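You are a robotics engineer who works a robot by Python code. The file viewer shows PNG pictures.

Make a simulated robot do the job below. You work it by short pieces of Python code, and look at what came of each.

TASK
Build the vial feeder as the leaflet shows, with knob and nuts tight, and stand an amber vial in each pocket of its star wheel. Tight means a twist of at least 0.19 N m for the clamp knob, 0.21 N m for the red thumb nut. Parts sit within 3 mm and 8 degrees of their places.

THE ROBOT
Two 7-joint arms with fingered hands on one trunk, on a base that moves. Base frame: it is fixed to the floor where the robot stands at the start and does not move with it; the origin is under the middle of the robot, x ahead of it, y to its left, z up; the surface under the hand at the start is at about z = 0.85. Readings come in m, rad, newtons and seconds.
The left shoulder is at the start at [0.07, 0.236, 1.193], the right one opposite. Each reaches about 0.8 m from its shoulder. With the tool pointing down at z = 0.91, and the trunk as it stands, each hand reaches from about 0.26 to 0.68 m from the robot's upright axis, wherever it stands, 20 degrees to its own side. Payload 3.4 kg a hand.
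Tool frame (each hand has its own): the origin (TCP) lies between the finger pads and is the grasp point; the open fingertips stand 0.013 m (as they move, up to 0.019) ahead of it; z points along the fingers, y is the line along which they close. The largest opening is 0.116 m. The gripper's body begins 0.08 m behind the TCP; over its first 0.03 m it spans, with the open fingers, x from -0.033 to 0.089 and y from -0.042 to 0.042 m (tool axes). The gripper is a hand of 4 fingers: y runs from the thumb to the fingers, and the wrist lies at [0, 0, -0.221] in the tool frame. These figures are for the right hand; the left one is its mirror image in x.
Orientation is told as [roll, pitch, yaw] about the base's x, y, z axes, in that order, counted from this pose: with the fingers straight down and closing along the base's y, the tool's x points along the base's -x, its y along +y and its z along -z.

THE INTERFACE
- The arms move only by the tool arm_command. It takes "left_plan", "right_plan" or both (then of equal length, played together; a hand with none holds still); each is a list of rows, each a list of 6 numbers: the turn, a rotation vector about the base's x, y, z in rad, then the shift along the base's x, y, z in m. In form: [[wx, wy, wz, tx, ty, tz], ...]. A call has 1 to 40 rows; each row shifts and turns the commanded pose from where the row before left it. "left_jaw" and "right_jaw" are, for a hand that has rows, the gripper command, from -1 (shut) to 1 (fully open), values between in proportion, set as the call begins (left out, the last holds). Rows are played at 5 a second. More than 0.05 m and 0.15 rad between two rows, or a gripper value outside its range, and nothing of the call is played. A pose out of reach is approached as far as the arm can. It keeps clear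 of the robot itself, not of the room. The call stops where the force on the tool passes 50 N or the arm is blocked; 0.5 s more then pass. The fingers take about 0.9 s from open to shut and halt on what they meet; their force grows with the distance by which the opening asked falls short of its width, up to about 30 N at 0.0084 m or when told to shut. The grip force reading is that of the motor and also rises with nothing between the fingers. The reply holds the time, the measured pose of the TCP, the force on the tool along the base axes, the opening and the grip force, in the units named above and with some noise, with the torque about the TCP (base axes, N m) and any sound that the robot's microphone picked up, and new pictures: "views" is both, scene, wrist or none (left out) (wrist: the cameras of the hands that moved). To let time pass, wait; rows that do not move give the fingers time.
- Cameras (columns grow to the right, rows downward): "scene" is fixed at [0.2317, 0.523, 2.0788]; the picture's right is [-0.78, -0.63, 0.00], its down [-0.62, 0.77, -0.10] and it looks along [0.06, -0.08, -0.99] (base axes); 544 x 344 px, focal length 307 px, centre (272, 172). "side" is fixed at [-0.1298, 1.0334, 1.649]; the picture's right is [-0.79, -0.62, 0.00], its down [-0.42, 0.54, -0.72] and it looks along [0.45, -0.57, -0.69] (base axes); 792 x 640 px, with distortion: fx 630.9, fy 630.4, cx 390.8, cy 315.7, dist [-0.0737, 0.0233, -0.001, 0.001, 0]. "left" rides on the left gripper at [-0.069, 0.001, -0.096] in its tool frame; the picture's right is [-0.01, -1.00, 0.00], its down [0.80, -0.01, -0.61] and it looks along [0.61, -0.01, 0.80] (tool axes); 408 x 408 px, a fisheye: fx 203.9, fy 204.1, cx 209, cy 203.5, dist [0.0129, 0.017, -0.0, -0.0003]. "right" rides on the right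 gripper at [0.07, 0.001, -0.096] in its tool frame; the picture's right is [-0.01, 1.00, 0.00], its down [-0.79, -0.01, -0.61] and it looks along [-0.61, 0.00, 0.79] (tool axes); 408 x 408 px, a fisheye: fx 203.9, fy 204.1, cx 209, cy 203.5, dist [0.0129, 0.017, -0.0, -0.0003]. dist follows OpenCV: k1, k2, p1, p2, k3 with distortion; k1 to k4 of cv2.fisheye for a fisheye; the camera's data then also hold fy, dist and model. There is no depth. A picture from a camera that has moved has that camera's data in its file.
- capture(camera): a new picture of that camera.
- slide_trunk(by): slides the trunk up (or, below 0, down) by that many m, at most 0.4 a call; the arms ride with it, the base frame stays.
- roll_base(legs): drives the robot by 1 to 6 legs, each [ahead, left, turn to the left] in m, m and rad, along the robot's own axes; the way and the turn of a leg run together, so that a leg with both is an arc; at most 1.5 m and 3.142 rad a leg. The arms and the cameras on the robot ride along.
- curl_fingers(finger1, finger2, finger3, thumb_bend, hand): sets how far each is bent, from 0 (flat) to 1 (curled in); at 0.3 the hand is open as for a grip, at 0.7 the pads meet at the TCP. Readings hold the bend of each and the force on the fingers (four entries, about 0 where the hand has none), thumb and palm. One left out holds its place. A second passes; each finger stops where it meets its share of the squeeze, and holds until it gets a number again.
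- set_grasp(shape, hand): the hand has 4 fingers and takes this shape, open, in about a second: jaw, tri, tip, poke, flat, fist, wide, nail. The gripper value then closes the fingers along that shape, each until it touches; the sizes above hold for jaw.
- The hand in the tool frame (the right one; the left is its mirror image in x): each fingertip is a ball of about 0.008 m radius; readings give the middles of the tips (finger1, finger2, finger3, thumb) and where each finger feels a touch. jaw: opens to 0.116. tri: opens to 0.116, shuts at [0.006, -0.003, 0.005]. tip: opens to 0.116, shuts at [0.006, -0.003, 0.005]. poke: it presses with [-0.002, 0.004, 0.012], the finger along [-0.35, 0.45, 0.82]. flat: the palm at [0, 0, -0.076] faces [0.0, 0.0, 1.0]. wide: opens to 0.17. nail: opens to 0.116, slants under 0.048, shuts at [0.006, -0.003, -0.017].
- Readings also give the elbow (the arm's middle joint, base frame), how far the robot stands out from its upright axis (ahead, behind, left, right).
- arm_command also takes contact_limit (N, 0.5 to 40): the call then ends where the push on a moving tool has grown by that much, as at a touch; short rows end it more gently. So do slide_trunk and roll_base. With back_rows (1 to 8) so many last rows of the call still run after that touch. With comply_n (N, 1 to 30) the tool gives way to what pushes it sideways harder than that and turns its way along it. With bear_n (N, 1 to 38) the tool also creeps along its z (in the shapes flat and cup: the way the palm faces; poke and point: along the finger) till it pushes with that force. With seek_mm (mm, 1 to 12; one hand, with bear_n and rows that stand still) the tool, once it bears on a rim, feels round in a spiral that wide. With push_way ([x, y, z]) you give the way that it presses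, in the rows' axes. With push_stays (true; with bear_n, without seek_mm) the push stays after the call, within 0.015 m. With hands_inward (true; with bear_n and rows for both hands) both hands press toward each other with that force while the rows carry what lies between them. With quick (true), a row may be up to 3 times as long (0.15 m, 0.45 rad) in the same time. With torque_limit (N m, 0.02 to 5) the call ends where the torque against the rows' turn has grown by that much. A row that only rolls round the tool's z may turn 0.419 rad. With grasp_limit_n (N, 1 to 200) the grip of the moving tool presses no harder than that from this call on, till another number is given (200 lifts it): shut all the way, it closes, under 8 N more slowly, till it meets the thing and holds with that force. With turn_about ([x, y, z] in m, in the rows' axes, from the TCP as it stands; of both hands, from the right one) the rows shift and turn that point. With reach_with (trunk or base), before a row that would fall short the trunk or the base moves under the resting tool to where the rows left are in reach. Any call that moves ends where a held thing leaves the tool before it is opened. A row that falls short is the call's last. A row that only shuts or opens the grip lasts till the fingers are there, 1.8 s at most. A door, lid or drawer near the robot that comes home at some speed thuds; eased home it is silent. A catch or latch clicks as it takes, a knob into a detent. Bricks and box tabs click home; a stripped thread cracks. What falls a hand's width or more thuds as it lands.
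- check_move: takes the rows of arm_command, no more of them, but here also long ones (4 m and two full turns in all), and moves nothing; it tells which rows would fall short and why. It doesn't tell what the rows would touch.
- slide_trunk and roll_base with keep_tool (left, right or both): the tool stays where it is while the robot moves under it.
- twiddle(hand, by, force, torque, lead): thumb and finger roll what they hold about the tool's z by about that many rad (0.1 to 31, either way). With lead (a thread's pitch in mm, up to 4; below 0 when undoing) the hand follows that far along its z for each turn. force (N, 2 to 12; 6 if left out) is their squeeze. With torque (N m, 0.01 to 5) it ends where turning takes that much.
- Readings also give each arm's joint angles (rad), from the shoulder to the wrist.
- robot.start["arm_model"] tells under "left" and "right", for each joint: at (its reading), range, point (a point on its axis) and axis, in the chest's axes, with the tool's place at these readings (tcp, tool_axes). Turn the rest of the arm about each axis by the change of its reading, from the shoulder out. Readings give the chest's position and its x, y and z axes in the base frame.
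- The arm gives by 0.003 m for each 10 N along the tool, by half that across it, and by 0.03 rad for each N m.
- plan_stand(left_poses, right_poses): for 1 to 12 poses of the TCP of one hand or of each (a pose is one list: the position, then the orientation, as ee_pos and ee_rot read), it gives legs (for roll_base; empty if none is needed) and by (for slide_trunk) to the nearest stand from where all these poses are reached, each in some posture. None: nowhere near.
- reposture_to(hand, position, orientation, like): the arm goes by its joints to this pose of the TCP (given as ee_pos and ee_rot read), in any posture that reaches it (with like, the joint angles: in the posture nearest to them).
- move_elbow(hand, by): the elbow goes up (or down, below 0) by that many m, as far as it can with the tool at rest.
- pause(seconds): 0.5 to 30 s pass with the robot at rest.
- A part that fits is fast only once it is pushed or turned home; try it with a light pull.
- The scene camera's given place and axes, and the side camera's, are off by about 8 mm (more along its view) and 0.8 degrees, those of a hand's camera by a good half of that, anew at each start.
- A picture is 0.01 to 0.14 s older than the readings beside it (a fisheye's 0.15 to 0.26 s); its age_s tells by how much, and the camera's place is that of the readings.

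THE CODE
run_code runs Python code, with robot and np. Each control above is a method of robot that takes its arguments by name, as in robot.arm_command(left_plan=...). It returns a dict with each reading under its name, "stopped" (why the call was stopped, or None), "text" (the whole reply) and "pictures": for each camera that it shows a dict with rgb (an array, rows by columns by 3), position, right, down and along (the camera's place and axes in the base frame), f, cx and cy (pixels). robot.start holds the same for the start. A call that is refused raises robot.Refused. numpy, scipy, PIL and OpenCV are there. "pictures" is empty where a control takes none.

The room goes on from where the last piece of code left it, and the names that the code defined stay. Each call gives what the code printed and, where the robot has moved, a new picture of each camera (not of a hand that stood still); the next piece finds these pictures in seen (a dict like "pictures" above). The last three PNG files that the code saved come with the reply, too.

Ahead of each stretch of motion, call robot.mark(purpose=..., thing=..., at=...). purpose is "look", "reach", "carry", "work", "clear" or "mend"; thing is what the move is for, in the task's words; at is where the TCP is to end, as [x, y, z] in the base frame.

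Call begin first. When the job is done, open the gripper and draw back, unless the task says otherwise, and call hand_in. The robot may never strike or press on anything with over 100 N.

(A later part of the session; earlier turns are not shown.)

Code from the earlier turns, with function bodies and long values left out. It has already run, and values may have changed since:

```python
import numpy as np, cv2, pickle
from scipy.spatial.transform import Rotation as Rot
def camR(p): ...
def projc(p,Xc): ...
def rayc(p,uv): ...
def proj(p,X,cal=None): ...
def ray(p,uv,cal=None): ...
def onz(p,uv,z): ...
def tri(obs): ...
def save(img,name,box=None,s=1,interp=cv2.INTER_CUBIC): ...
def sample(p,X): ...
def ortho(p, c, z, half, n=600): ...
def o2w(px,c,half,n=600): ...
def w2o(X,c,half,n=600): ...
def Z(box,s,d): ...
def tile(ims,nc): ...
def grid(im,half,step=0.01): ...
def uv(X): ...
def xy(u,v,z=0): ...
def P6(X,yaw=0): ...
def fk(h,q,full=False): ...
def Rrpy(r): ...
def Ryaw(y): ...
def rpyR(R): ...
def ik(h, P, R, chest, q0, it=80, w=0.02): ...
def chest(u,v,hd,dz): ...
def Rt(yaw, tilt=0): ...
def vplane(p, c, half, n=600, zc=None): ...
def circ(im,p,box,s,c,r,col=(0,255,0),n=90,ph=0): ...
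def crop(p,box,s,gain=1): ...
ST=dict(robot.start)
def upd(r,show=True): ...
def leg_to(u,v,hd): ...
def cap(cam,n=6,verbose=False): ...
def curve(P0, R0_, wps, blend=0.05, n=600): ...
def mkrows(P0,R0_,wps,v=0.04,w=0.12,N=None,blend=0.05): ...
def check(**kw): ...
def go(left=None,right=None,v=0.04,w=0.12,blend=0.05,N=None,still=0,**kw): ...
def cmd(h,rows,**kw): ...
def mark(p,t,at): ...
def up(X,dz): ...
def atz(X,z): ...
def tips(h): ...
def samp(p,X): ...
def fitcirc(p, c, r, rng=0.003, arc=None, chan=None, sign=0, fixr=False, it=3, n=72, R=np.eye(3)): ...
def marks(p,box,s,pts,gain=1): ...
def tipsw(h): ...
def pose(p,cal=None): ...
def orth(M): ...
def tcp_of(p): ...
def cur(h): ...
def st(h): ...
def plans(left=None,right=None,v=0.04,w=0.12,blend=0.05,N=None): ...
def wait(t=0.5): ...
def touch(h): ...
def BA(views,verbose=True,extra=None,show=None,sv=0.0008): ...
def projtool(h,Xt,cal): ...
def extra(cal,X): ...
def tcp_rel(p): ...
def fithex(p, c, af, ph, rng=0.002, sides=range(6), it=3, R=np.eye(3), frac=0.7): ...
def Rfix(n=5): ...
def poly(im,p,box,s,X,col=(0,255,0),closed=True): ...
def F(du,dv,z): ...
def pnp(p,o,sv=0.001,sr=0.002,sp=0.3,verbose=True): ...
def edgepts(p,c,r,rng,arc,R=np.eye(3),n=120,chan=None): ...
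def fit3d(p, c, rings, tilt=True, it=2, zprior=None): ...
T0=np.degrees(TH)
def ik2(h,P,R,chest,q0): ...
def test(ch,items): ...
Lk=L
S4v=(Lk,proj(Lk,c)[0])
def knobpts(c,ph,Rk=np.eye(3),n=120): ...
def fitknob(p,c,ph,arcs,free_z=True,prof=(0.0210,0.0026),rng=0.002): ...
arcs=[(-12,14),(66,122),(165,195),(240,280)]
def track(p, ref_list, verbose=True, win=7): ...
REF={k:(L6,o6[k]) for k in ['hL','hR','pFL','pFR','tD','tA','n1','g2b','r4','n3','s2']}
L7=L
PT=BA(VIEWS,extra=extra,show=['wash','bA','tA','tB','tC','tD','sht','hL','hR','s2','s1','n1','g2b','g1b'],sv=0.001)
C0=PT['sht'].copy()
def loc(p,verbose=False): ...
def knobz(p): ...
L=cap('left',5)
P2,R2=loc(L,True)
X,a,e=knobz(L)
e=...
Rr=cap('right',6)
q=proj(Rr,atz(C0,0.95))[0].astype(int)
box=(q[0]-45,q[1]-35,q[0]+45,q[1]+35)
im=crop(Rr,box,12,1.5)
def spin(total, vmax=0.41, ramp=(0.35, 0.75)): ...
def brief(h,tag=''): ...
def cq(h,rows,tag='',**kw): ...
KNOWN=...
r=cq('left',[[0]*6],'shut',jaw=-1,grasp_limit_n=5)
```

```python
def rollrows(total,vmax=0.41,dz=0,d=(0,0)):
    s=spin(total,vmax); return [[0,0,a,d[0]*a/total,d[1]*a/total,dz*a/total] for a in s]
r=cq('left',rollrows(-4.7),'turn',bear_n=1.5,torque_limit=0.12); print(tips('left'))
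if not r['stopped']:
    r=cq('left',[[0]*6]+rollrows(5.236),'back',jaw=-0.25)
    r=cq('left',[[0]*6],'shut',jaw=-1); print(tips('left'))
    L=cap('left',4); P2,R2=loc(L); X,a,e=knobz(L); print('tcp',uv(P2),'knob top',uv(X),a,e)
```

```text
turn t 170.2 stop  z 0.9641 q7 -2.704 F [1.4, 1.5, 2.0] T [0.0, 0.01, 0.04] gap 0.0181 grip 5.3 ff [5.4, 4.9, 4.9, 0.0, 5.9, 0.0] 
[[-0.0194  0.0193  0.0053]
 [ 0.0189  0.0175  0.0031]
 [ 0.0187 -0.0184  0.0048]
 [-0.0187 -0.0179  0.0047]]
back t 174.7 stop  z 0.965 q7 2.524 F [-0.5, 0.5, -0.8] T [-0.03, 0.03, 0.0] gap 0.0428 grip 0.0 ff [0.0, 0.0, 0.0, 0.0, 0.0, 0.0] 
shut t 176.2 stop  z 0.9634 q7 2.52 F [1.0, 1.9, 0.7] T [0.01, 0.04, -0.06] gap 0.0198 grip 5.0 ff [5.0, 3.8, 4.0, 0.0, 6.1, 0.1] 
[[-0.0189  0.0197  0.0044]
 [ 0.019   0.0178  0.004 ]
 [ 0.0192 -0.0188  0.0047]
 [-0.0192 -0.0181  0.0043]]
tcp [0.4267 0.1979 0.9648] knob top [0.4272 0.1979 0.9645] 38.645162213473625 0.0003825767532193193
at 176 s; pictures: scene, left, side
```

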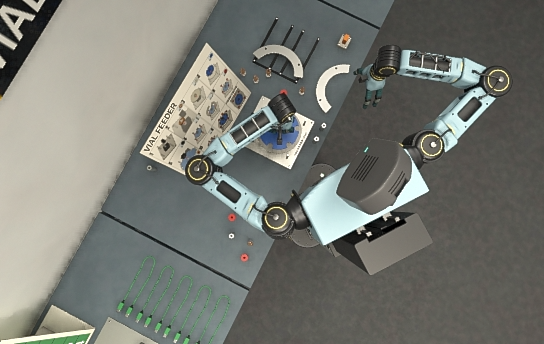

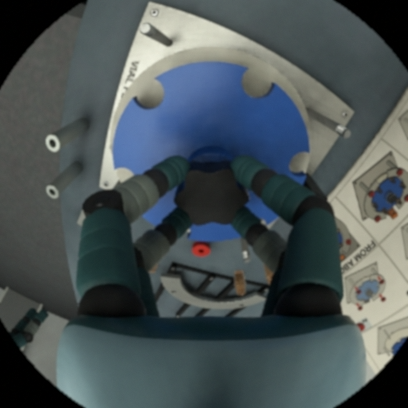

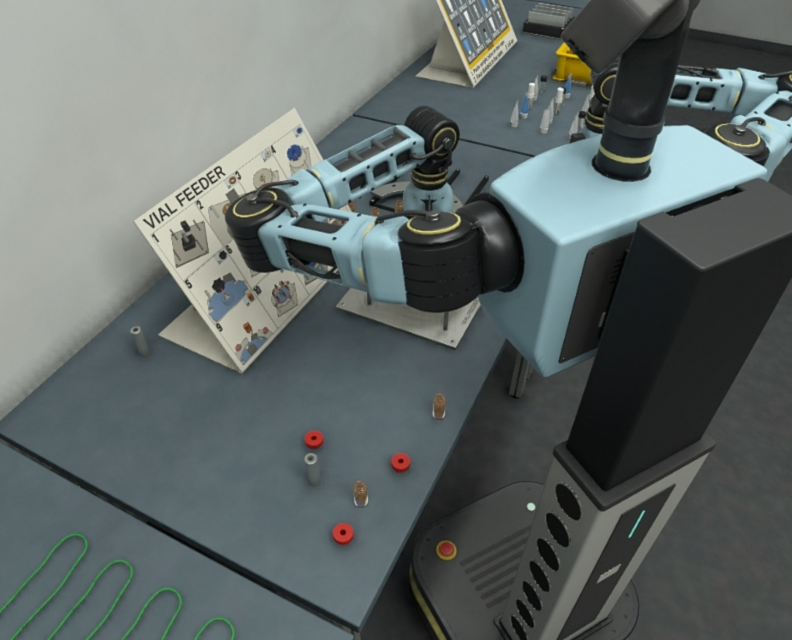

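```python
for i in range(3):
    r=cq('left',rollrows(-5.236),'turn',bear_n=1.5,torque_limit=0.12)
    if r['stopped']: break
    r=cq('left',[[0]*6]+rollrows(5.236),'back',jaw=-0.25)
    r=cq('left',[[0]*6],'shut',jaw=-1)
    L=cap('left',3); P2,R2=loc(L); X,a,e=knobz(L); print('tcp',uv(P2),'knob top',uv(X),a,e)
```

```text
turn t 179.7 stop  z 0.9626 q7 -2.707 F [0.0, 1.1, 0.8] T [0.0, 0.0, 0.05] gap 0.0193 grip 5.3 ff [5.5, 5.0, 5.2, 0.0, 6.8, 0.0] 
back t 184.3 stop  z 0.9631 q7 2.512 F [0.2, 0.0, -0.7] T [-0.01, -0.01, -0.01] gap 0.0422 grip 0.2 ff [0.0, 0.0, 0.0, 0.0, 0.0, 0.0] 
shut t 185.7 stop  z 0.9637 q7 2.506 F [1.3, 1.6, 0.6] T [0.02, 0.03, -0.03] gap 0.0172 grip 3.7 ff [5.2, 2.9, 3.6, 0.0, 5.5, 0.0] 
tcp [0.4282 0.1984 0.9636] knob top [0.4277 0.1981 0.9632] 35.18229649270109 0.00034497792820380874
turn t 189.4 stop  z 0.9618 q7 -2.71 F [1.1, 1.8, 1.1] T [0.03, -0.01, 0.05] gap 0.0164 grip 5.6 ff [6.1, 4.8, 5.8, 0.0, 6.9, 0.0] 
back t 193.9 stop  z 0.9613 q7 2.515 F [0.8, -0.1, -0.5] T [0.0, -0.01, -0.01] gap 0.044 grip 0.1 ff [0.1, 0.1, 0.0, 0.0, 0.0, 0.1] 
shut t 195.6 stop  z 0.9611 q7 2.512 F [1.4, 0.7, -1.1] T [-0.02, -0.01, 0.02] gap 0.0206 grip 3.6 ff [3.8, 2.7, 3.4, 0.0, 4.1, 0.0] 
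tcp [0.4276 0.1983 0.9618] knob top [0.427  0.1978 0.9634] -11.99429275435765 0.0005358840857373204
turn t 199.1 stop  z 0.9599 q7 -2.707 F [-1.0, 1.6, 1.3] T [-0.02, -0.03, 0.04] gap 0.0215 grip 5.3 ff [5.2, 3.9, 5.3, 0.1, 4.7, 0.0] 
back t 203.7 stop  z 0.9596 q7 2.506 F [0.2, 0.4, -0.3] T [0.04, 0.01, -0.01] gap 0.0435 grip 0.0 ff [0.0, 0.0, 0.0, 0.1, 0.0, 0.0] 
shut t 205.2 stop  z 0.9593 q7 2.503 F [-0.1, -0.1, -0.6] T [-0.03, 0.0, 0.03] gap 0.0209 grip 5.0 ff [5.6, 4.0, 5.3, 0.0, 4.7, 0.0] 
tcp [0.4279 0.1982 0.9597] knob top [0.4268 0.1977 0.9607] 43.1244551855305 0.0006379462983929322
at 205 s; pictures: scene, left, side
```

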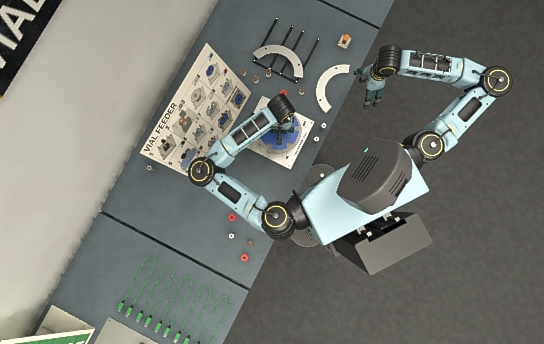

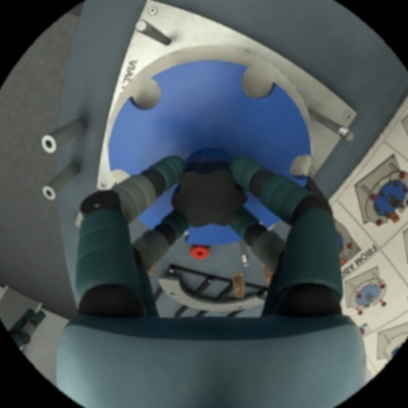

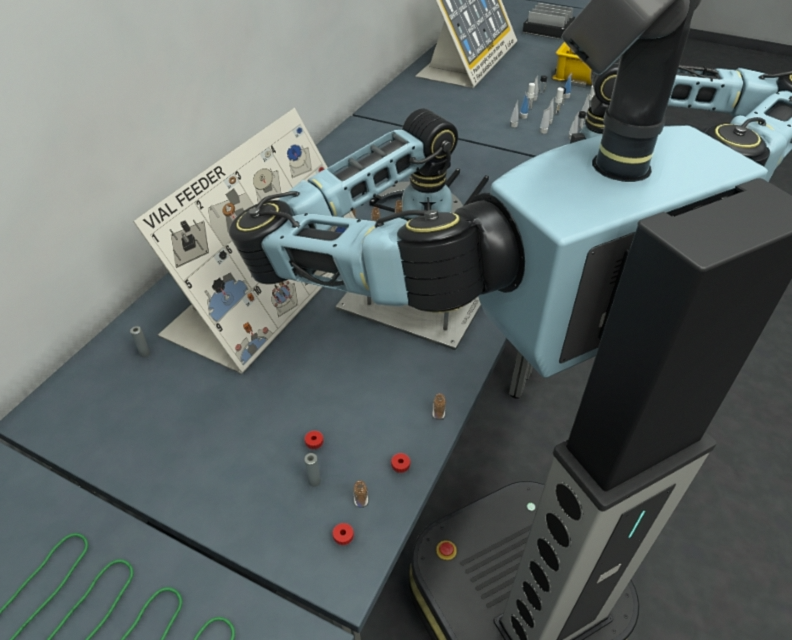

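```python
r=cq('left',rollrows(-5.236,0.25),'turn',bear_n=1.2,torque_limit=0.10); print(tips('left'))
```

```text
turn t 207.6 stop stopped in row 10 (left hand): the torque grew by the amount asked; th z 0.9576 q7 0.841 F [-1.8, -0.4, -0.5] T [0.02, 0.03, -0.2] gap 0.0182 grip 5.4 ff [9.4, 4.8, 10.3, 0.1, 4.3, 0.0] 
   {'stopped in row 10 (left hand)': 'the torque grew by the amount asked; the commanded pose is now the measured one'}
[[-0.0189  0.016   0.0045]
 [ 0.0187  0.0157  0.0031]
 [ 0.0193 -0.014   0.0046]
 [-0.0189 -0.0153  0.0038]]
at 208 s; pictures: scene, left, side
```

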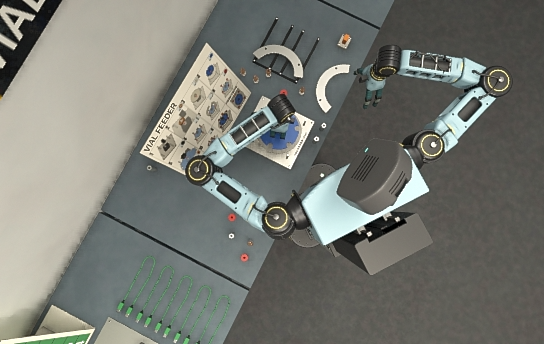

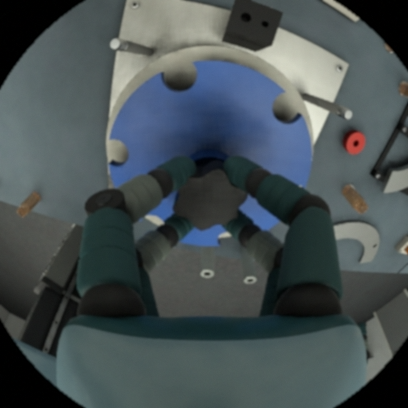

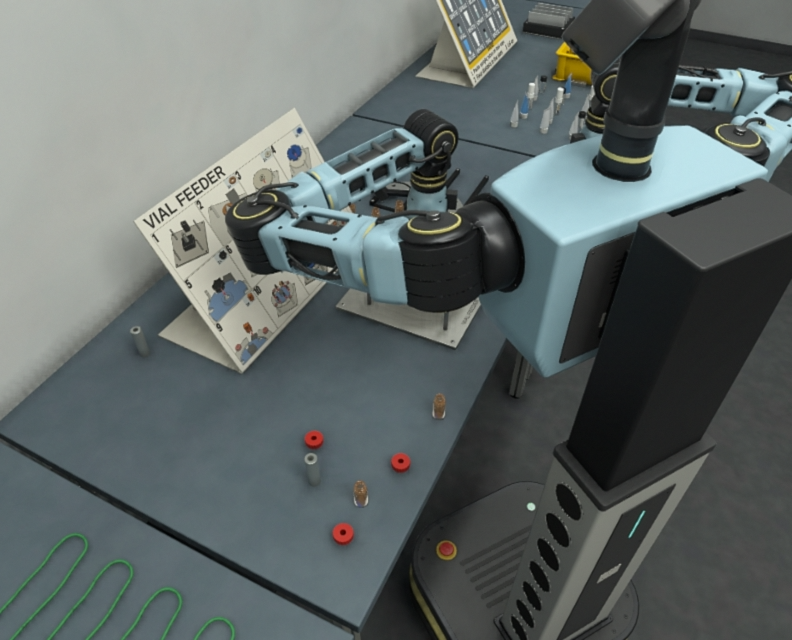

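```python
print(r.get('left_touch'))
r=wait(0.5); brief('left'); print(tips('left'),r.get('left_touch'))
L=cap('left',4); P2,R2=loc(L); X,a,e=knobz(L); print('tcp',uv(P2),np.degrees(rpyR(R2)),'knob top',uv(X),a,e)
box=(150,130,270,250); im=marks(L,box,8,{'f%d'%i:t for i,t in enumerate(tips('left')@R2.T+P2)},1.8); poly(im,L,box,8,knobpts(X,np.radians(a))); save(im,'a.png')
Rr=cap('right',6); q=proj(Rr,atz(C0,0.95))[0].astype(int); box=(q[0]-45,q[1]-35,q[0]+45,q[1]+35); im=crop(Rr,box,12,1.5); save(im,'b.png')
```

```text
[[-0.0167, 0.0178, 0.0023], [0.0145, 0.0118, 0.003], [0.0158, -0.0155, 0.0026], [-0.015, -0.0101, 0.0041]]
 t 208.1 stop  z 0.9576 q7 0.843 F [-0.8, -0.3, -0.5] T [-0.02, -0.01, -0.23] gap 0.0182 grip 4.9 ff [9.4, 4.8, 10.3, 0.0, 4.4, 0.0] 
[[-0.0189  0.016   0.0045]
 [ 0.0187  0.0157  0.0031]
 [ 0.0193 -0.014   0.0046]
 [-0.0189 -0.0153  0.0038]] [[-0.0158, 0.0171, 0.0028], [0.0151, 0.0119, 0.0027], [0.0165, -0.0149, 0.0031], [-0.0148, -0.0094, 0.0039]]
tcp [0.4282 0.1972 0.9588] [ 0.1258  0.028  30.1257] knob top [0.4273 0.1981 0.962 ] 21.101674225695376 0.0005481564463697824
at 208 s; pictures: scene, side, a.png, b.png
```

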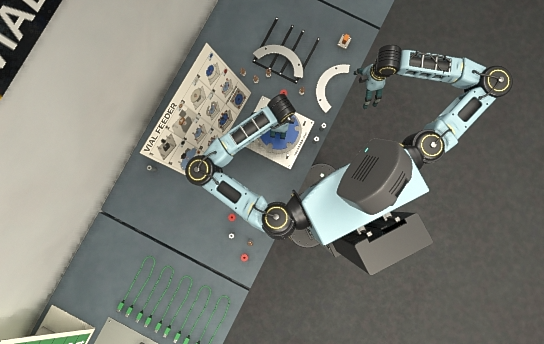

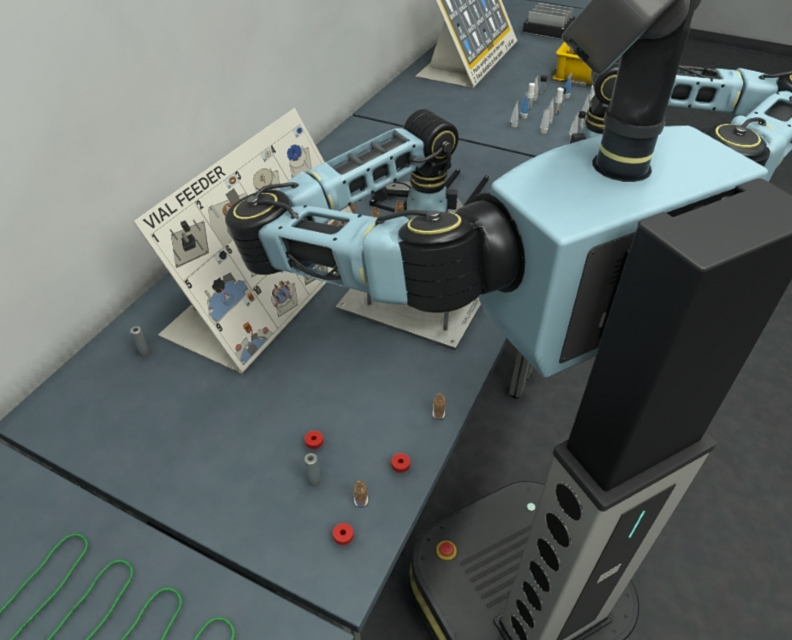

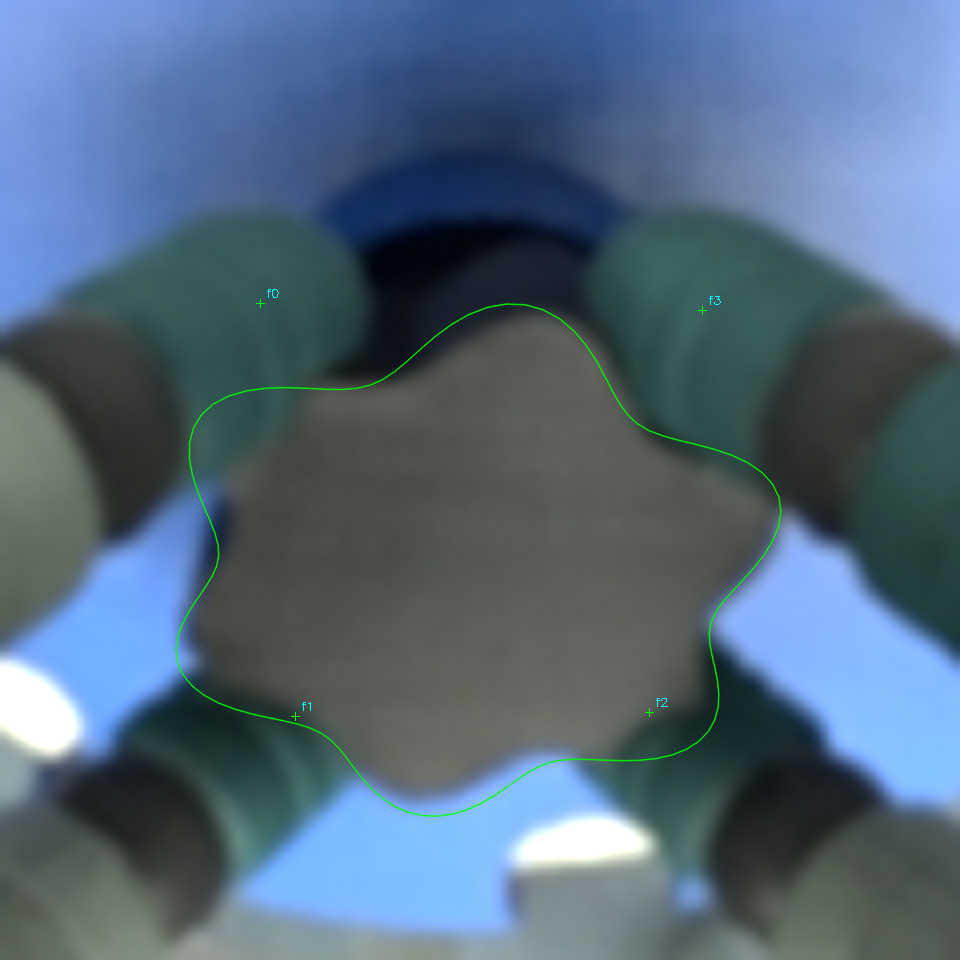

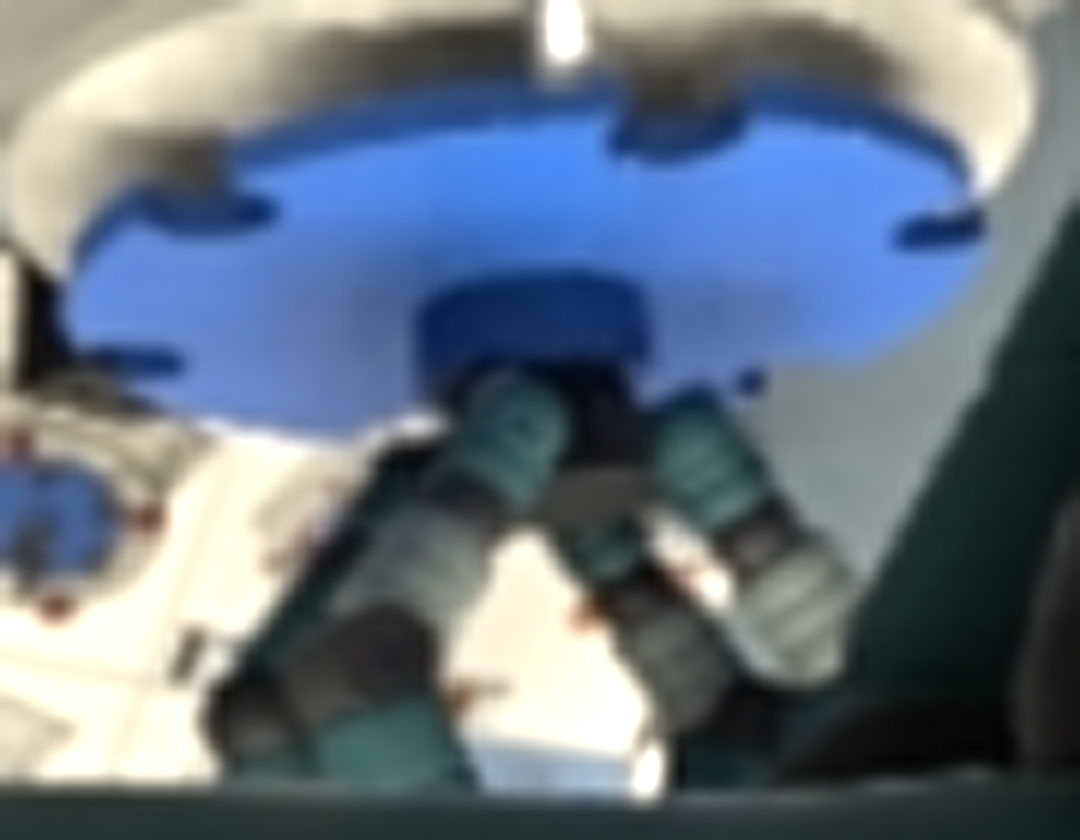

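```python
r=cq('left',[[0]*6,[0,0,0.10,0,0,0.001],[0,0,0.12,0,0,0.001],[0,0,0.07,0,0,0]],'open',jaw=-0.25)
wait(0.5); L=cap('left',4); P2,R2=loc(L); X,a,e=knobz(L); yaw=np.degrees(rpyR(R2)[2]); print('tcp',uv(P2),yaw,'knob top',uv(X),a,e,'phase',(a-yaw)%60)
box=(150,130,270,250); im=crop(L,box,8,1.8); poly(im,L,box,8,knobpts(X,np.radians(a))); save(im,'a.png')
KA=[a]
```

```text
open t 210.3 stop  z 0.9614 q7 1.14 F [0.2, -0.4, 0.4] T [0.03, 0.01, 0.01] gap 0.0434 grip 0.0 ff [0.0, 0.1, 0.1, 0.1, 0.1, 0.1] 
tcp [0.4281 0.1976 0.9607] 46.975225442602074 knob top [0.4272 0.1981 0.9608] 19.92516065645004 0.0005488668233121219 phase 32.949935213847965
at 211 s; pictures: scene, left, side, a.png
```

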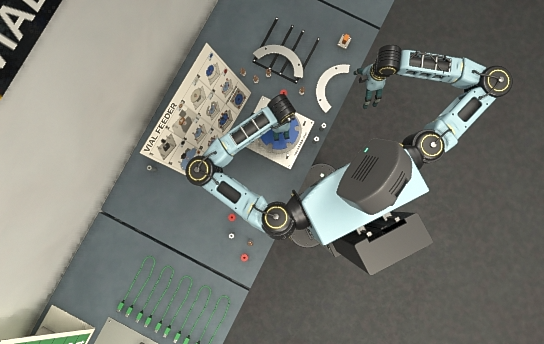

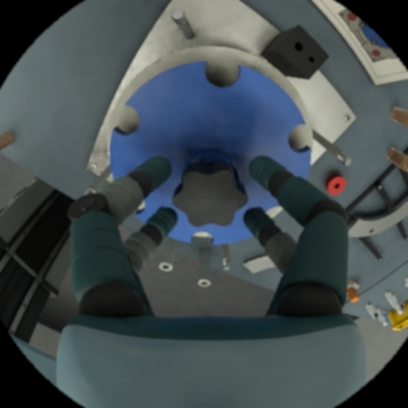

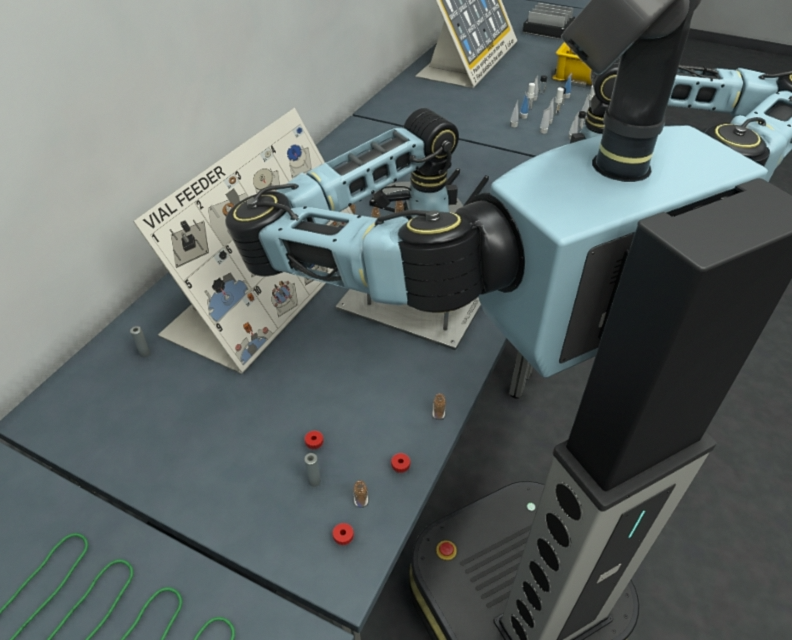

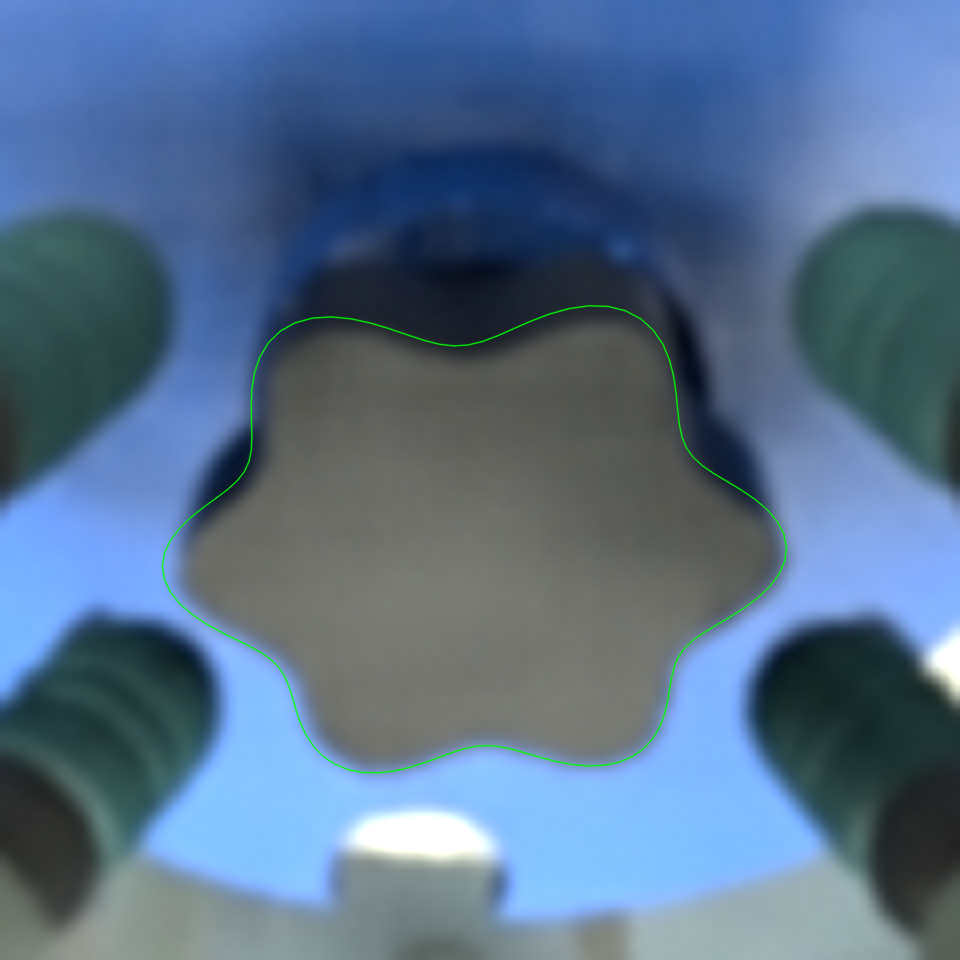

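```python
mark('work','clamp knob',atz(C0,0.9607))
r=cq('left',[[0]*6],'shut',jaw=-1,grasp_limit_n=14); print(tips('left'))
if ST['left_grip_force']<12: wait(0.6); brief('left')
r=cq('left',[[0,0,-0.015,0,0,0]]*30,'tighten',torque_limit=0.22); print(tips('left'),r.get('left_touch'))
r=wait(0.5); brief('left')
L=cap('left',4); P2,R2=loc(L); X,a,e=knobz(L); yaw=np.degrees(rpyR(R2)[2]); print('tcp',uv(P2),yaw,'knob top',uv(X),a,e,'phase',(a-yaw)%60)
```

```text
shut t 212.3 stop  z 0.9609 q7 1.14 F [1.4, -1.2, 0.1] T [0.03, -0.04, -0.05] gap 0.0205 grip 9.8 ff [8.8, 8.5, 8.4, 0.1, 10.3, 0.0] 
[[-0.0192  0.0193  0.0045]
 [ 0.0195  0.0187  0.0035]
 [ 0.0193 -0.0191  0.0035]
 [-0.019  -0.0163  0.0039]]
 t 212.9 stop  z 0.961 q7 1.14 F [0.9, -0.7, 0.6] T [0.04, 0.03, -0.03] gap 0.0203 grip 10.0 ff [8.9, 8.4, 8.4, 0.1, 10.3, 0.0] 
tighten t 217.3 stop stopped in row 10 (left hand): the torque grew by the amount asked; th z 0.9609 q7 1.021 F [-0.6, 0.5, 0.6] T [0.01, -0.01, 0.16] gap 0.0184 grip 13.7 ff [13.8, 13.8, 12.3, 0.0, 14.6, 0.1] 
   {'stopped in row 10 (left hand)': 'the torque grew by the amount asked; the commanded pose is now the measured one'}
[[-0.0192  0.0193  0.0045]
 [ 0.0189  0.0176  0.0042]
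 [ 0.0193 -0.0191  0.0035]
 [-0.019  -0.0148  0.0047]] [[-0.0163, 0.0139, 0.0044], [0.016, 0.0131, 0.0034], [0.0176, -0.0132, 0.0037], [-0.0172, -0.0106, 0.0055]]
 t 217.8 stop  z 0.9609 q7 1.021 F [-0.1, 2.0, 0.7] T [-0.02, -0.04, 0.18] gap 0.0184 grip 13.7 ff [13.7, 13.8, 12.5, 0.1, 14.6, 0.1] 
tcp [0.4283 0.197  0.9602] 40.2389164632614 knob top [0.4274 0.1978 0.9621] 19.958712169048386 0.0005378354618804405 phase 39.71979570578699
at 218 s; pictures: scene, left, side
```

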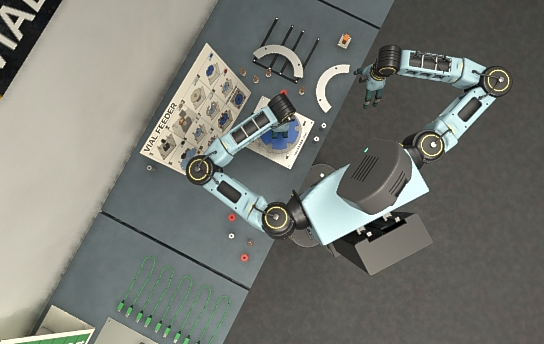

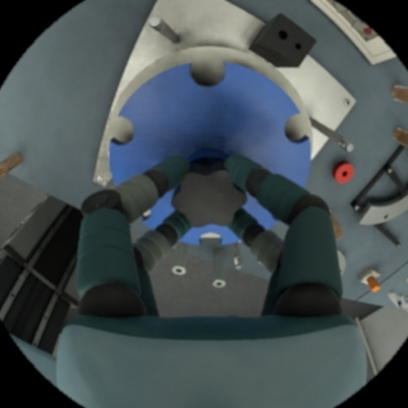

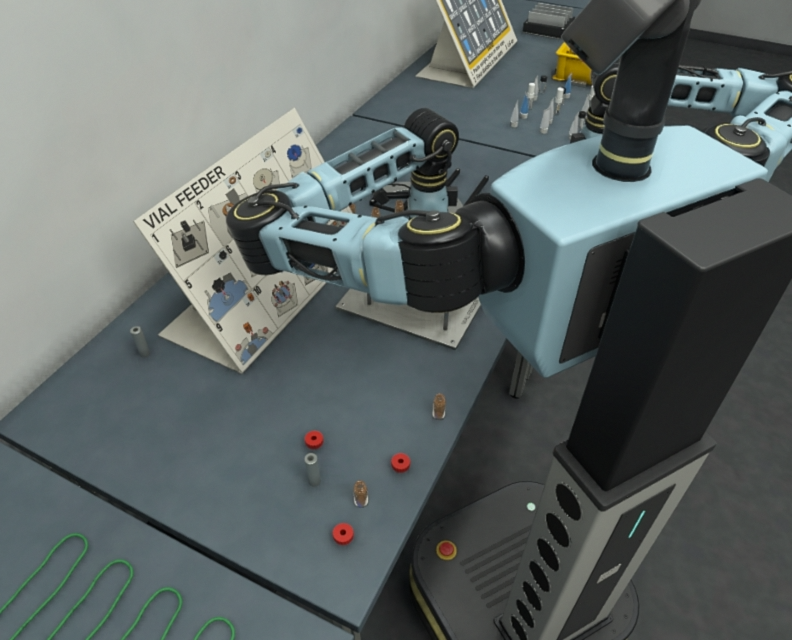

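```python
r=cq('left',[[0,0,-0.015,0,0,0]]*14,'tighten',torque_limit=0.14); print(tips('left'),r.get('left_touch'))
r=wait(0.5); brief('left')
L=cap('left',4); P2,R2=loc(L); X,a,e=knobz(L); yaw=np.degrees(rpyR(R2)[2]); print('tcp',uv(P2),yaw,'knob top',uv(X),a,e,'phase',(a-yaw)%60)
```

```text
tighten t 222.6 stop stopped in row 10 (left hand): the torque grew by the amount asked; th z 0.9591 q7 0.895 F [-0.5, 1.3, 1.6] T [-0.01, -0.04, 0.21] gap 0.0189 grip 14.1 ff [14.2, 14.3, 12.9, 0.0, 14.4, 0.1] 
   {'stopped in row 10 (left hand)': 'the torque grew by the amount asked; the commanded pose is now the measured one'}
[[-0.0192  0.0193  0.0045]
 [ 0.0189  0.0176  0.0042]
 [ 0.0193 -0.0191  0.0035]
 [-0.0186 -0.0157  0.0033]] [[-0.0174, 0.0149, 0.004], [0.016, 0.0129, 0.0037], [0.0179, -0.0136, 0.0041], [-0.0166, -0.011, 0.0038]]
 t 223.1 stop  z 0.9591 q7 0.895 F [-0.7, 1.4, 1.0] T [0.0, -0.02, 0.21] gap 0.0189 grip 13.8 ff [14.3, 14.1, 12.9, 0.0, 14.5, 0.1] 
tcp [0.4283 0.1969 0.9602] 32.938714876641754 knob top [0.4272 0.1982 0.9614] 10.8082997604472 0.000630336943924982 phase 37.869584883805445
at 223 s; pictures: scene, left, side
```

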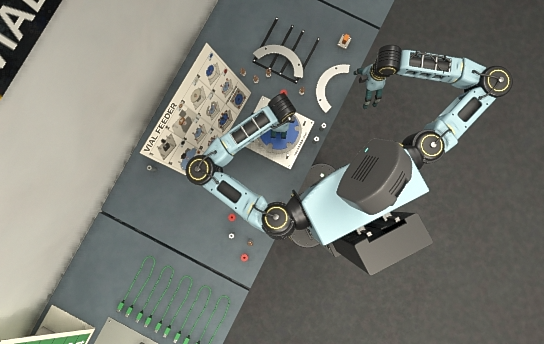

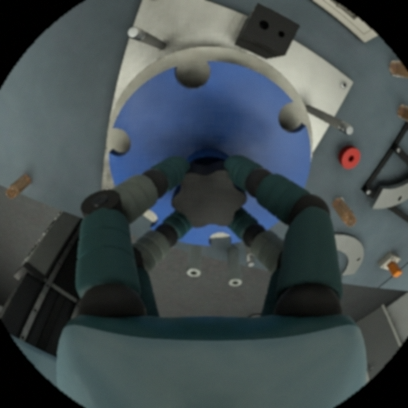

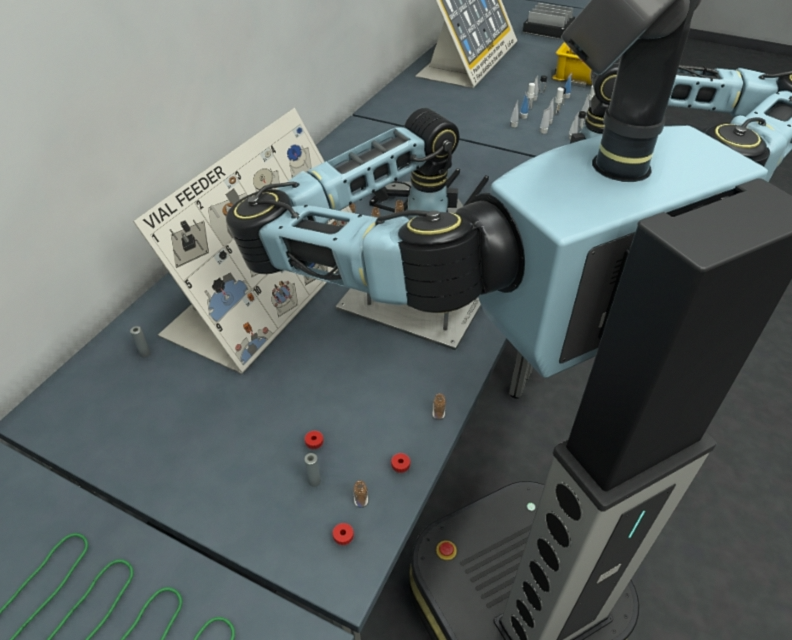

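```python
r=cq('left',[[0,0,-0.015,0,0,0]]*6,'tighten',torque_limit=0.22)
Ts=[ST['left_ft_torque'][2]]
r=wait(0.5); brief('left')
L=cap('left',4); P2,R2=loc(L); X,a,e=knobz(L); yaw=np.degrees(rpyR(R2)[2]); print('tcp',uv(P2),yaw,'knob top',uv(X),a,e,'phase',(a-yaw)%60)
```

```text
tighten t 225.7 stop  z 0.9591 q7 0.817 F [-0.2, 0.9, 1.2] T [-0.07, -0.02, 0.34] gap 0.0185 grip 13.9 ff [15.0, 14.0, 13.9, 0.0, 13.8, 0.0] 
 t 226.2 stop  z 0.9591 q7 0.817 F [-0.8, 0.1, 2.3] T [-0.03, -0.07, 0.32] gap 0.0185 grip 14.5 ff [15.0, 14.3, 14.0, 0.0, 13.9, 0.0] 
tcp [0.4285 0.1972 0.9596] 28.142977396501262 knob top [0.4275 0.1973 0.9639] 45.12538762619793 0.0007886923092649649 phase 16.982410229696665
at 226 s; pictures: scene, left, side
```

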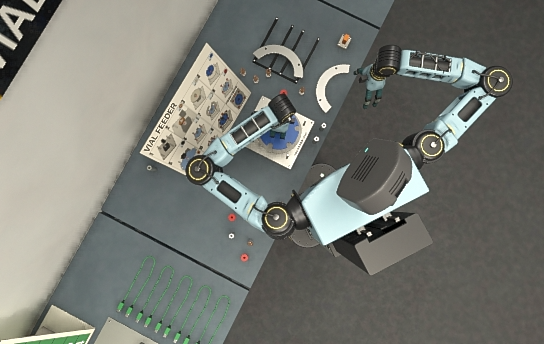

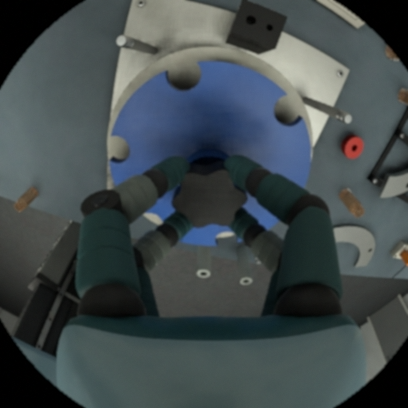

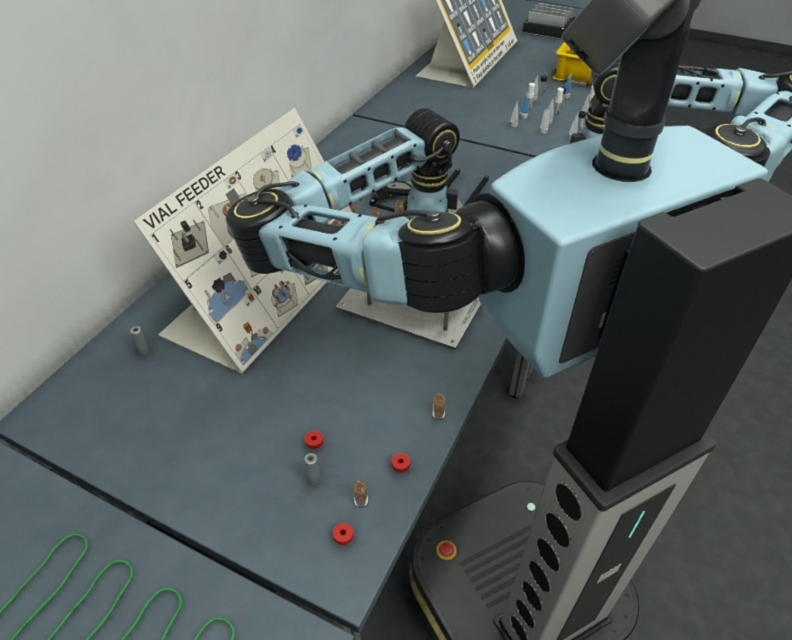

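```python
mark('clear','clamp knob',atz(C0,0.96))
r=cq('left',[[0]*6],'open',jaw=-0.3)
s4=onz(Lk,S4v[1],0.9113)[0]; print('s4',uv(s4),uv(PT['s4']),uv(fit3d(Lk,s4,[(0,0.009,[(0,360)],0.0015)],tilt=False)[0]))
s4=atz(0.7*s4+0.3*PT['s4'],0.9113)
PIN={'left':np.array([-0.019,0,0.0045]),'right':np.array([0.019,0,0.0045])}
def pin(h,X,R): return (np.array(X)-R@PIN[h],R)
R4=Rt(-80,-15); Rs2=Rt(-90)
kw=dict(left=[(atz(C0,1.02),None,0.04),(xy(0.55,0.36,1.03),None,0.08),(xy(0.60,0.62,1.02),None,0.08),(xy(0.76,0.625,0.99),R4,0.05),pin('left',up(s4,0.025),R4)],
        right=[(xy(0.27,0.08,0.99),None),pin('right',up(PT['s1'],0.025),Rs2)])
pl=check(**kw)
def chest_now():
    c=ST['chest position']; return (c[0],c[1],c[2],ST['robot x, y, heading'][2])
def simulate(h,rows,every=3):
    P,R=cur(h); q=np.array(ST[h+'_joint angles'])
    for i,rw in enumerate(rows):
        P=P+rw[3:]; R=Rot.from_rotvec(rw[:3]).as_matrix()@R
        q,e,er,pts=ik2(h,P,R,chest_now(),q)
        if i%every==0 or i==len(rows)-1: print(i,'tcp',uv(P).round(3),'wr',uv(pts[5]).round(3),'elb',uv(pts[3]).round(2),'q',q.round(2),round(e,3))
simulate('left',pl['left_plan']); simulate('right',pl['right_plan'],8)
```

```text
open t 227.2 stop  z 0.9587 q7 0.806 F [0.2, 0.8, 0.2] T [0.03, 0.03, -0.01] gap 0.0408 grip 0.0 ff [0.0, 0.1, 0.0, 0.1, 0.0, 0.1] 
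s4 [0.8042 0.5526 0.9113] [0.8025 0.5543 0.9112] [0.8039 0.5521 0.9098]
26 rows; every row is in reach
left fingertips at the last pose, as now bent (base frame): [[0.701, 0.717, 0.935], [0.687, 0.751, 0.925], [0.634, 0.73, 0.925], [0.646, 0.697, 0.935]]
right fingertips at the last pose, as now bent (base frame): [[0.316, 0.171, 0.935], [0.323, 0.134, 0.935], [0.194, 0.107, 0.935], [0.186, 0.144, 0.935]]
0 tcp [0.428 0.196 0.967] wr [0.426 0.195 1.189] elb [0.55 0.47 1.14] q [ 1.3   0.61 -1.34  2.11 -1.73  1.75  0.78] 0.0
3 tcp [0.453 0.232 1.022] wr [0.445 0.236 1.243] elb [0.56 0.51 1.17] q [ 1.37  0.77 -1.22  2.21 -1.6   1.82  0.52] 0.0
6 tcp [0.506 0.302 1.026] wr [0.493 0.314 1.247] elb [0.53 0.61 1.18] q [ 1.33  1.14 -1.14  2.32 -1.57  1.75  0.05] 0.0
9 tcp [0.548 0.38  1.028] wr [0.531 0.4   1.248] elb [0.47 0.7  1.2 ] q [ 1.3   1.54 -1.11  2.37 -1.51  1.61 -0.51] 0.0
12 tcp [0.57  0.466 1.026] wr [0.551 0.495 1.245] elb [0.39 0.75 1.23] q [ 1.32  1.93 -1.19  2.37 -1.42  1.46 -1.11] 0.0
15 tcp [0.588 0.553 1.022] wr [0.569 0.591 1.24 ] elb [0.32 0.77 1.24] q [ 1.35  2.18 -1.29  2.24 -1.34  1.39 -1.73] 0.0
18 tcp [0.643 0.616 1.012] wr [0.627 0.663 1.228] elb [0.34 0.77 1.23] q [ 1.33  2.11 -1.35  1.9  -1.29  1.39 -2.25] 0.0
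21 tcp [0.729 0.623 0.995] wr [0.718 0.677 1.209] elb [0.42 0.74 1.21] q [ 1.3   1.8  -1.35  1.45 -1.28  1.42 -2.62] 0.0
24 tcp [0.796 0.578 0.942] wr [0.786 0.635 1.156] elb [0.49 0.68 1.19] q [ 1.26  1.47 -1.38  1.1  -1.3   1.36 -2.75] 0.0
25 tcp [0.8   0.572 0.936] wr [0.79  0.629 1.15 ] elb [0.49 0.68 1.19] q [ 1.26  1.44 -1.38  1.07 -1.3   1.34 -2.75] 0.0
0 tcp [ 0.209 -0.067  0.991] wr [ 0.209 -0.066  1.212] elb [-0.09 -0.14  1.2 ] q [ 1.61  1.37 -1.56  2.35  1.61 -1.6  -1.91] 0.0
8 tcp [ 0.233 -0.008  0.991] wr [ 0.233 -0.008  1.212] elb [-0.03 -0.15  1.2 ] q [ 1.61  1.18 -1.56  2.4   1.61 -1.59 -0.92] 0.0
16 tcp [0.259 0.052 0.988] wr [0.259 0.052 1.21 ] elb [ 0.03 -0.15  1.21] q [ 1.6   0.92 -1.56  2.4   1.61 -1.58  0.08] 0.0
24 tcp [0.279 0.083 0.943] wr [0.279 0.083 1.164] elb [ 0.08 -0.15  1.19] q [ 1.52  0.76 -1.66  2.34  1.46 -1.51  0.92] 0.0
25 tcp [0.279 0.083 0.941] wr [0.279 0.083 1.162] elb [ 0.08 -0.15  1.18] q [ 1.52  0.76 -1.66  2.33  1.46 -1.51  0.94] 0.0
at 227 s; pictures: scene, left, side
```

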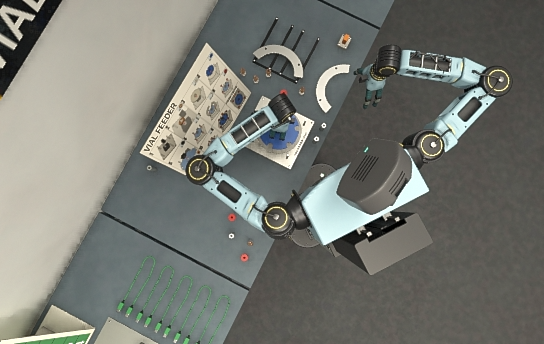

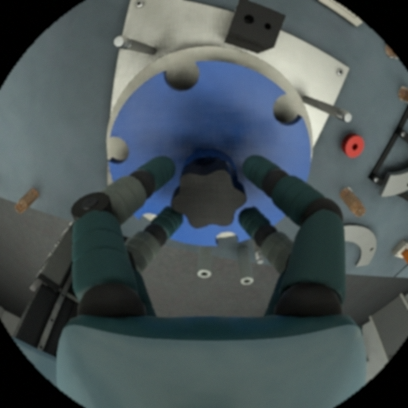

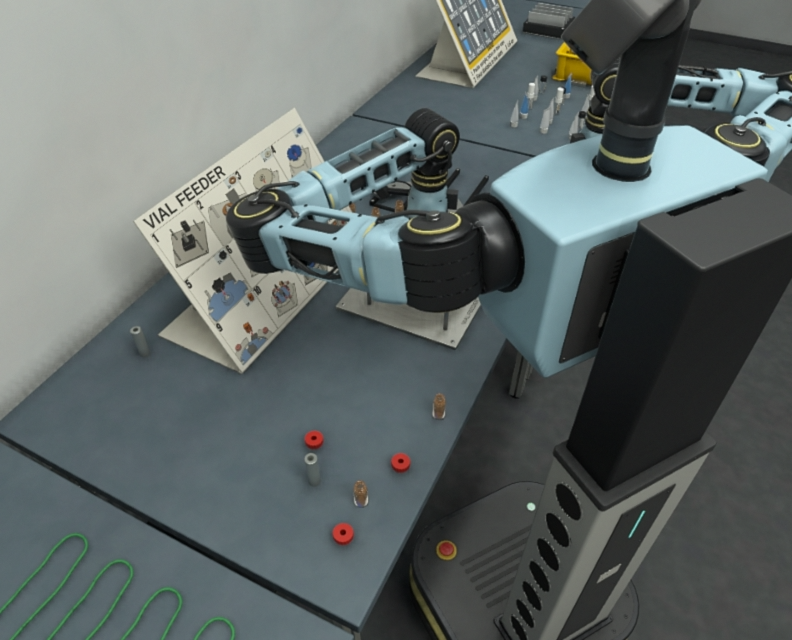

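```python
Rs1=Rt(-110)
kw=dict(left=[(atz(C0,1.02),None,0.04),(xy(0.55,0.36,1.03),None,0.08),(xy(0.60,0.62,1.02),None,0.08),(xy(0.77,0.63,0.985),R4,0.05),pin('left',up(s4,0.022),R4)],
        right=[(xy(0.27,0.08,0.99),None),pin('right',up(PT['s1'],0.022),Rs1)])
check(**kw)
mark('reach','spacer',pin('left',up(s4,0.022),R4)[0])
r=go(**kw,still=2,left_jaw=-0.38,right_jaw=-0.38); print(tips('left'),tips('right'))
L=cap('left',5); Rr=cap('right',5); Ls4=L; Rs1v=Rr
for p,X in [(L,s4),(Rr,PT['s1'])]:
    c,tl,e=fit3d(p,X,[(0,0.009,[(0,360)],0.002)],tilt=False); P,R=tcp_of(p); print(p['cam'],uv(c),e,'bore',uv(fitcirc(p,X,0.0043,rng=0.002)[0]),fitcirc(p,X,0.0043,rng=0.002)[1],'outer',uv(fitcirc(p,X,0.009,rng=0.002)[0]),fitcirc(p,X,0.009,rng=0.002)[1])
save(np.hstack([marks(L,(110,60,310,260),4,{'s':s4,**{'f%d'%i:t for i,t in enumerate(tipsw('left'))}},1.3),marks(Rr,(110,60,310,260),4,{'s':PT['s1'],**{'f%d'%i:t for i,t in enumerate(tipsw('right'))}},1.3)]),'a.png')
```

```text
26 rows; every row is in reach
left fingertips at the last pose, as now bent (base frame): [[0.702, 0.717, 0.933], [0.687, 0.751, 0.923], [0.634, 0.73, 0.923], [0.647, 0.696, 0.932]]
right fingertips at the last pose, as now bent (base frame): [[0.316, 0.147, 0.932], [0.311, 0.11, 0.932], [0.18, 0.129, 0.932], [0.186, 0.166, 0.932]]
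t 233.7 stopped: None
left uvz [0.7995 0.5735 0.9336] rpy [ -0.2 -14.7 -80.3] (ee-cam [-0.0003  0.0003 -0.0005] ) F [0.1, 0.3, 0.0] T [0.03, -0.02, 0.0] gap 0.0359 grip 0.0 ff [0.0, 0.1, 0.0, 0.1, 0.0, 0.0] 
   q [1.302, 1.468, -1.421, 1.115, -1.306, 1.344, -2.73] elb [0.49 0.68 1.18]
right uvz [0.2715 0.0869 0.9364] rpy [  -0.2   -0.3 -110. ] (ee-cam [ 0.0004 -0.0011  0.0004] ) F [0.0, 0.4, -0.9] T [0.01, -0.02, -0.01] gap 0.036 grip 0.1 ff [0.0, 0.0, 0.0, 0.0, 0.0, 0.1] 
   q [1.527, 0.785, -1.672, 2.375, 1.45, -1.506, 1.307] elb [ 0.07 -0.15  1.19]
[[-0.0195  0.0256  0.0045]
 [ 0.0187  0.0256  0.0054]
 [ 0.0194 -0.0257  0.0041]
 [-0.0179 -0.0258  0.005 ]] [[ 0.0187  0.0262  0.0037]
 [-0.0191  0.0267  0.0046]
 [-0.0191 -0.0259  0.0048]
 [ 0.0193 -0.0265  0.0049]]
left [0.8023 0.5532 0.9066] 9.357533545336239e-05 bore [0.8023 0.5525 0.9113] 0.004251791854990013 outer [0.8024 0.5525 0.9113] 0.008697635384862394
right [0.2773 0.1002 0.9057] 8.083637768094721e-05 bore [0.278  0.1024 0.9113] 0.004389548259996867 outer [0.2781 0.1025 0.9113] 0.008581637508063893
at 234 s; pictures: scene, right, left, side, a.png
```

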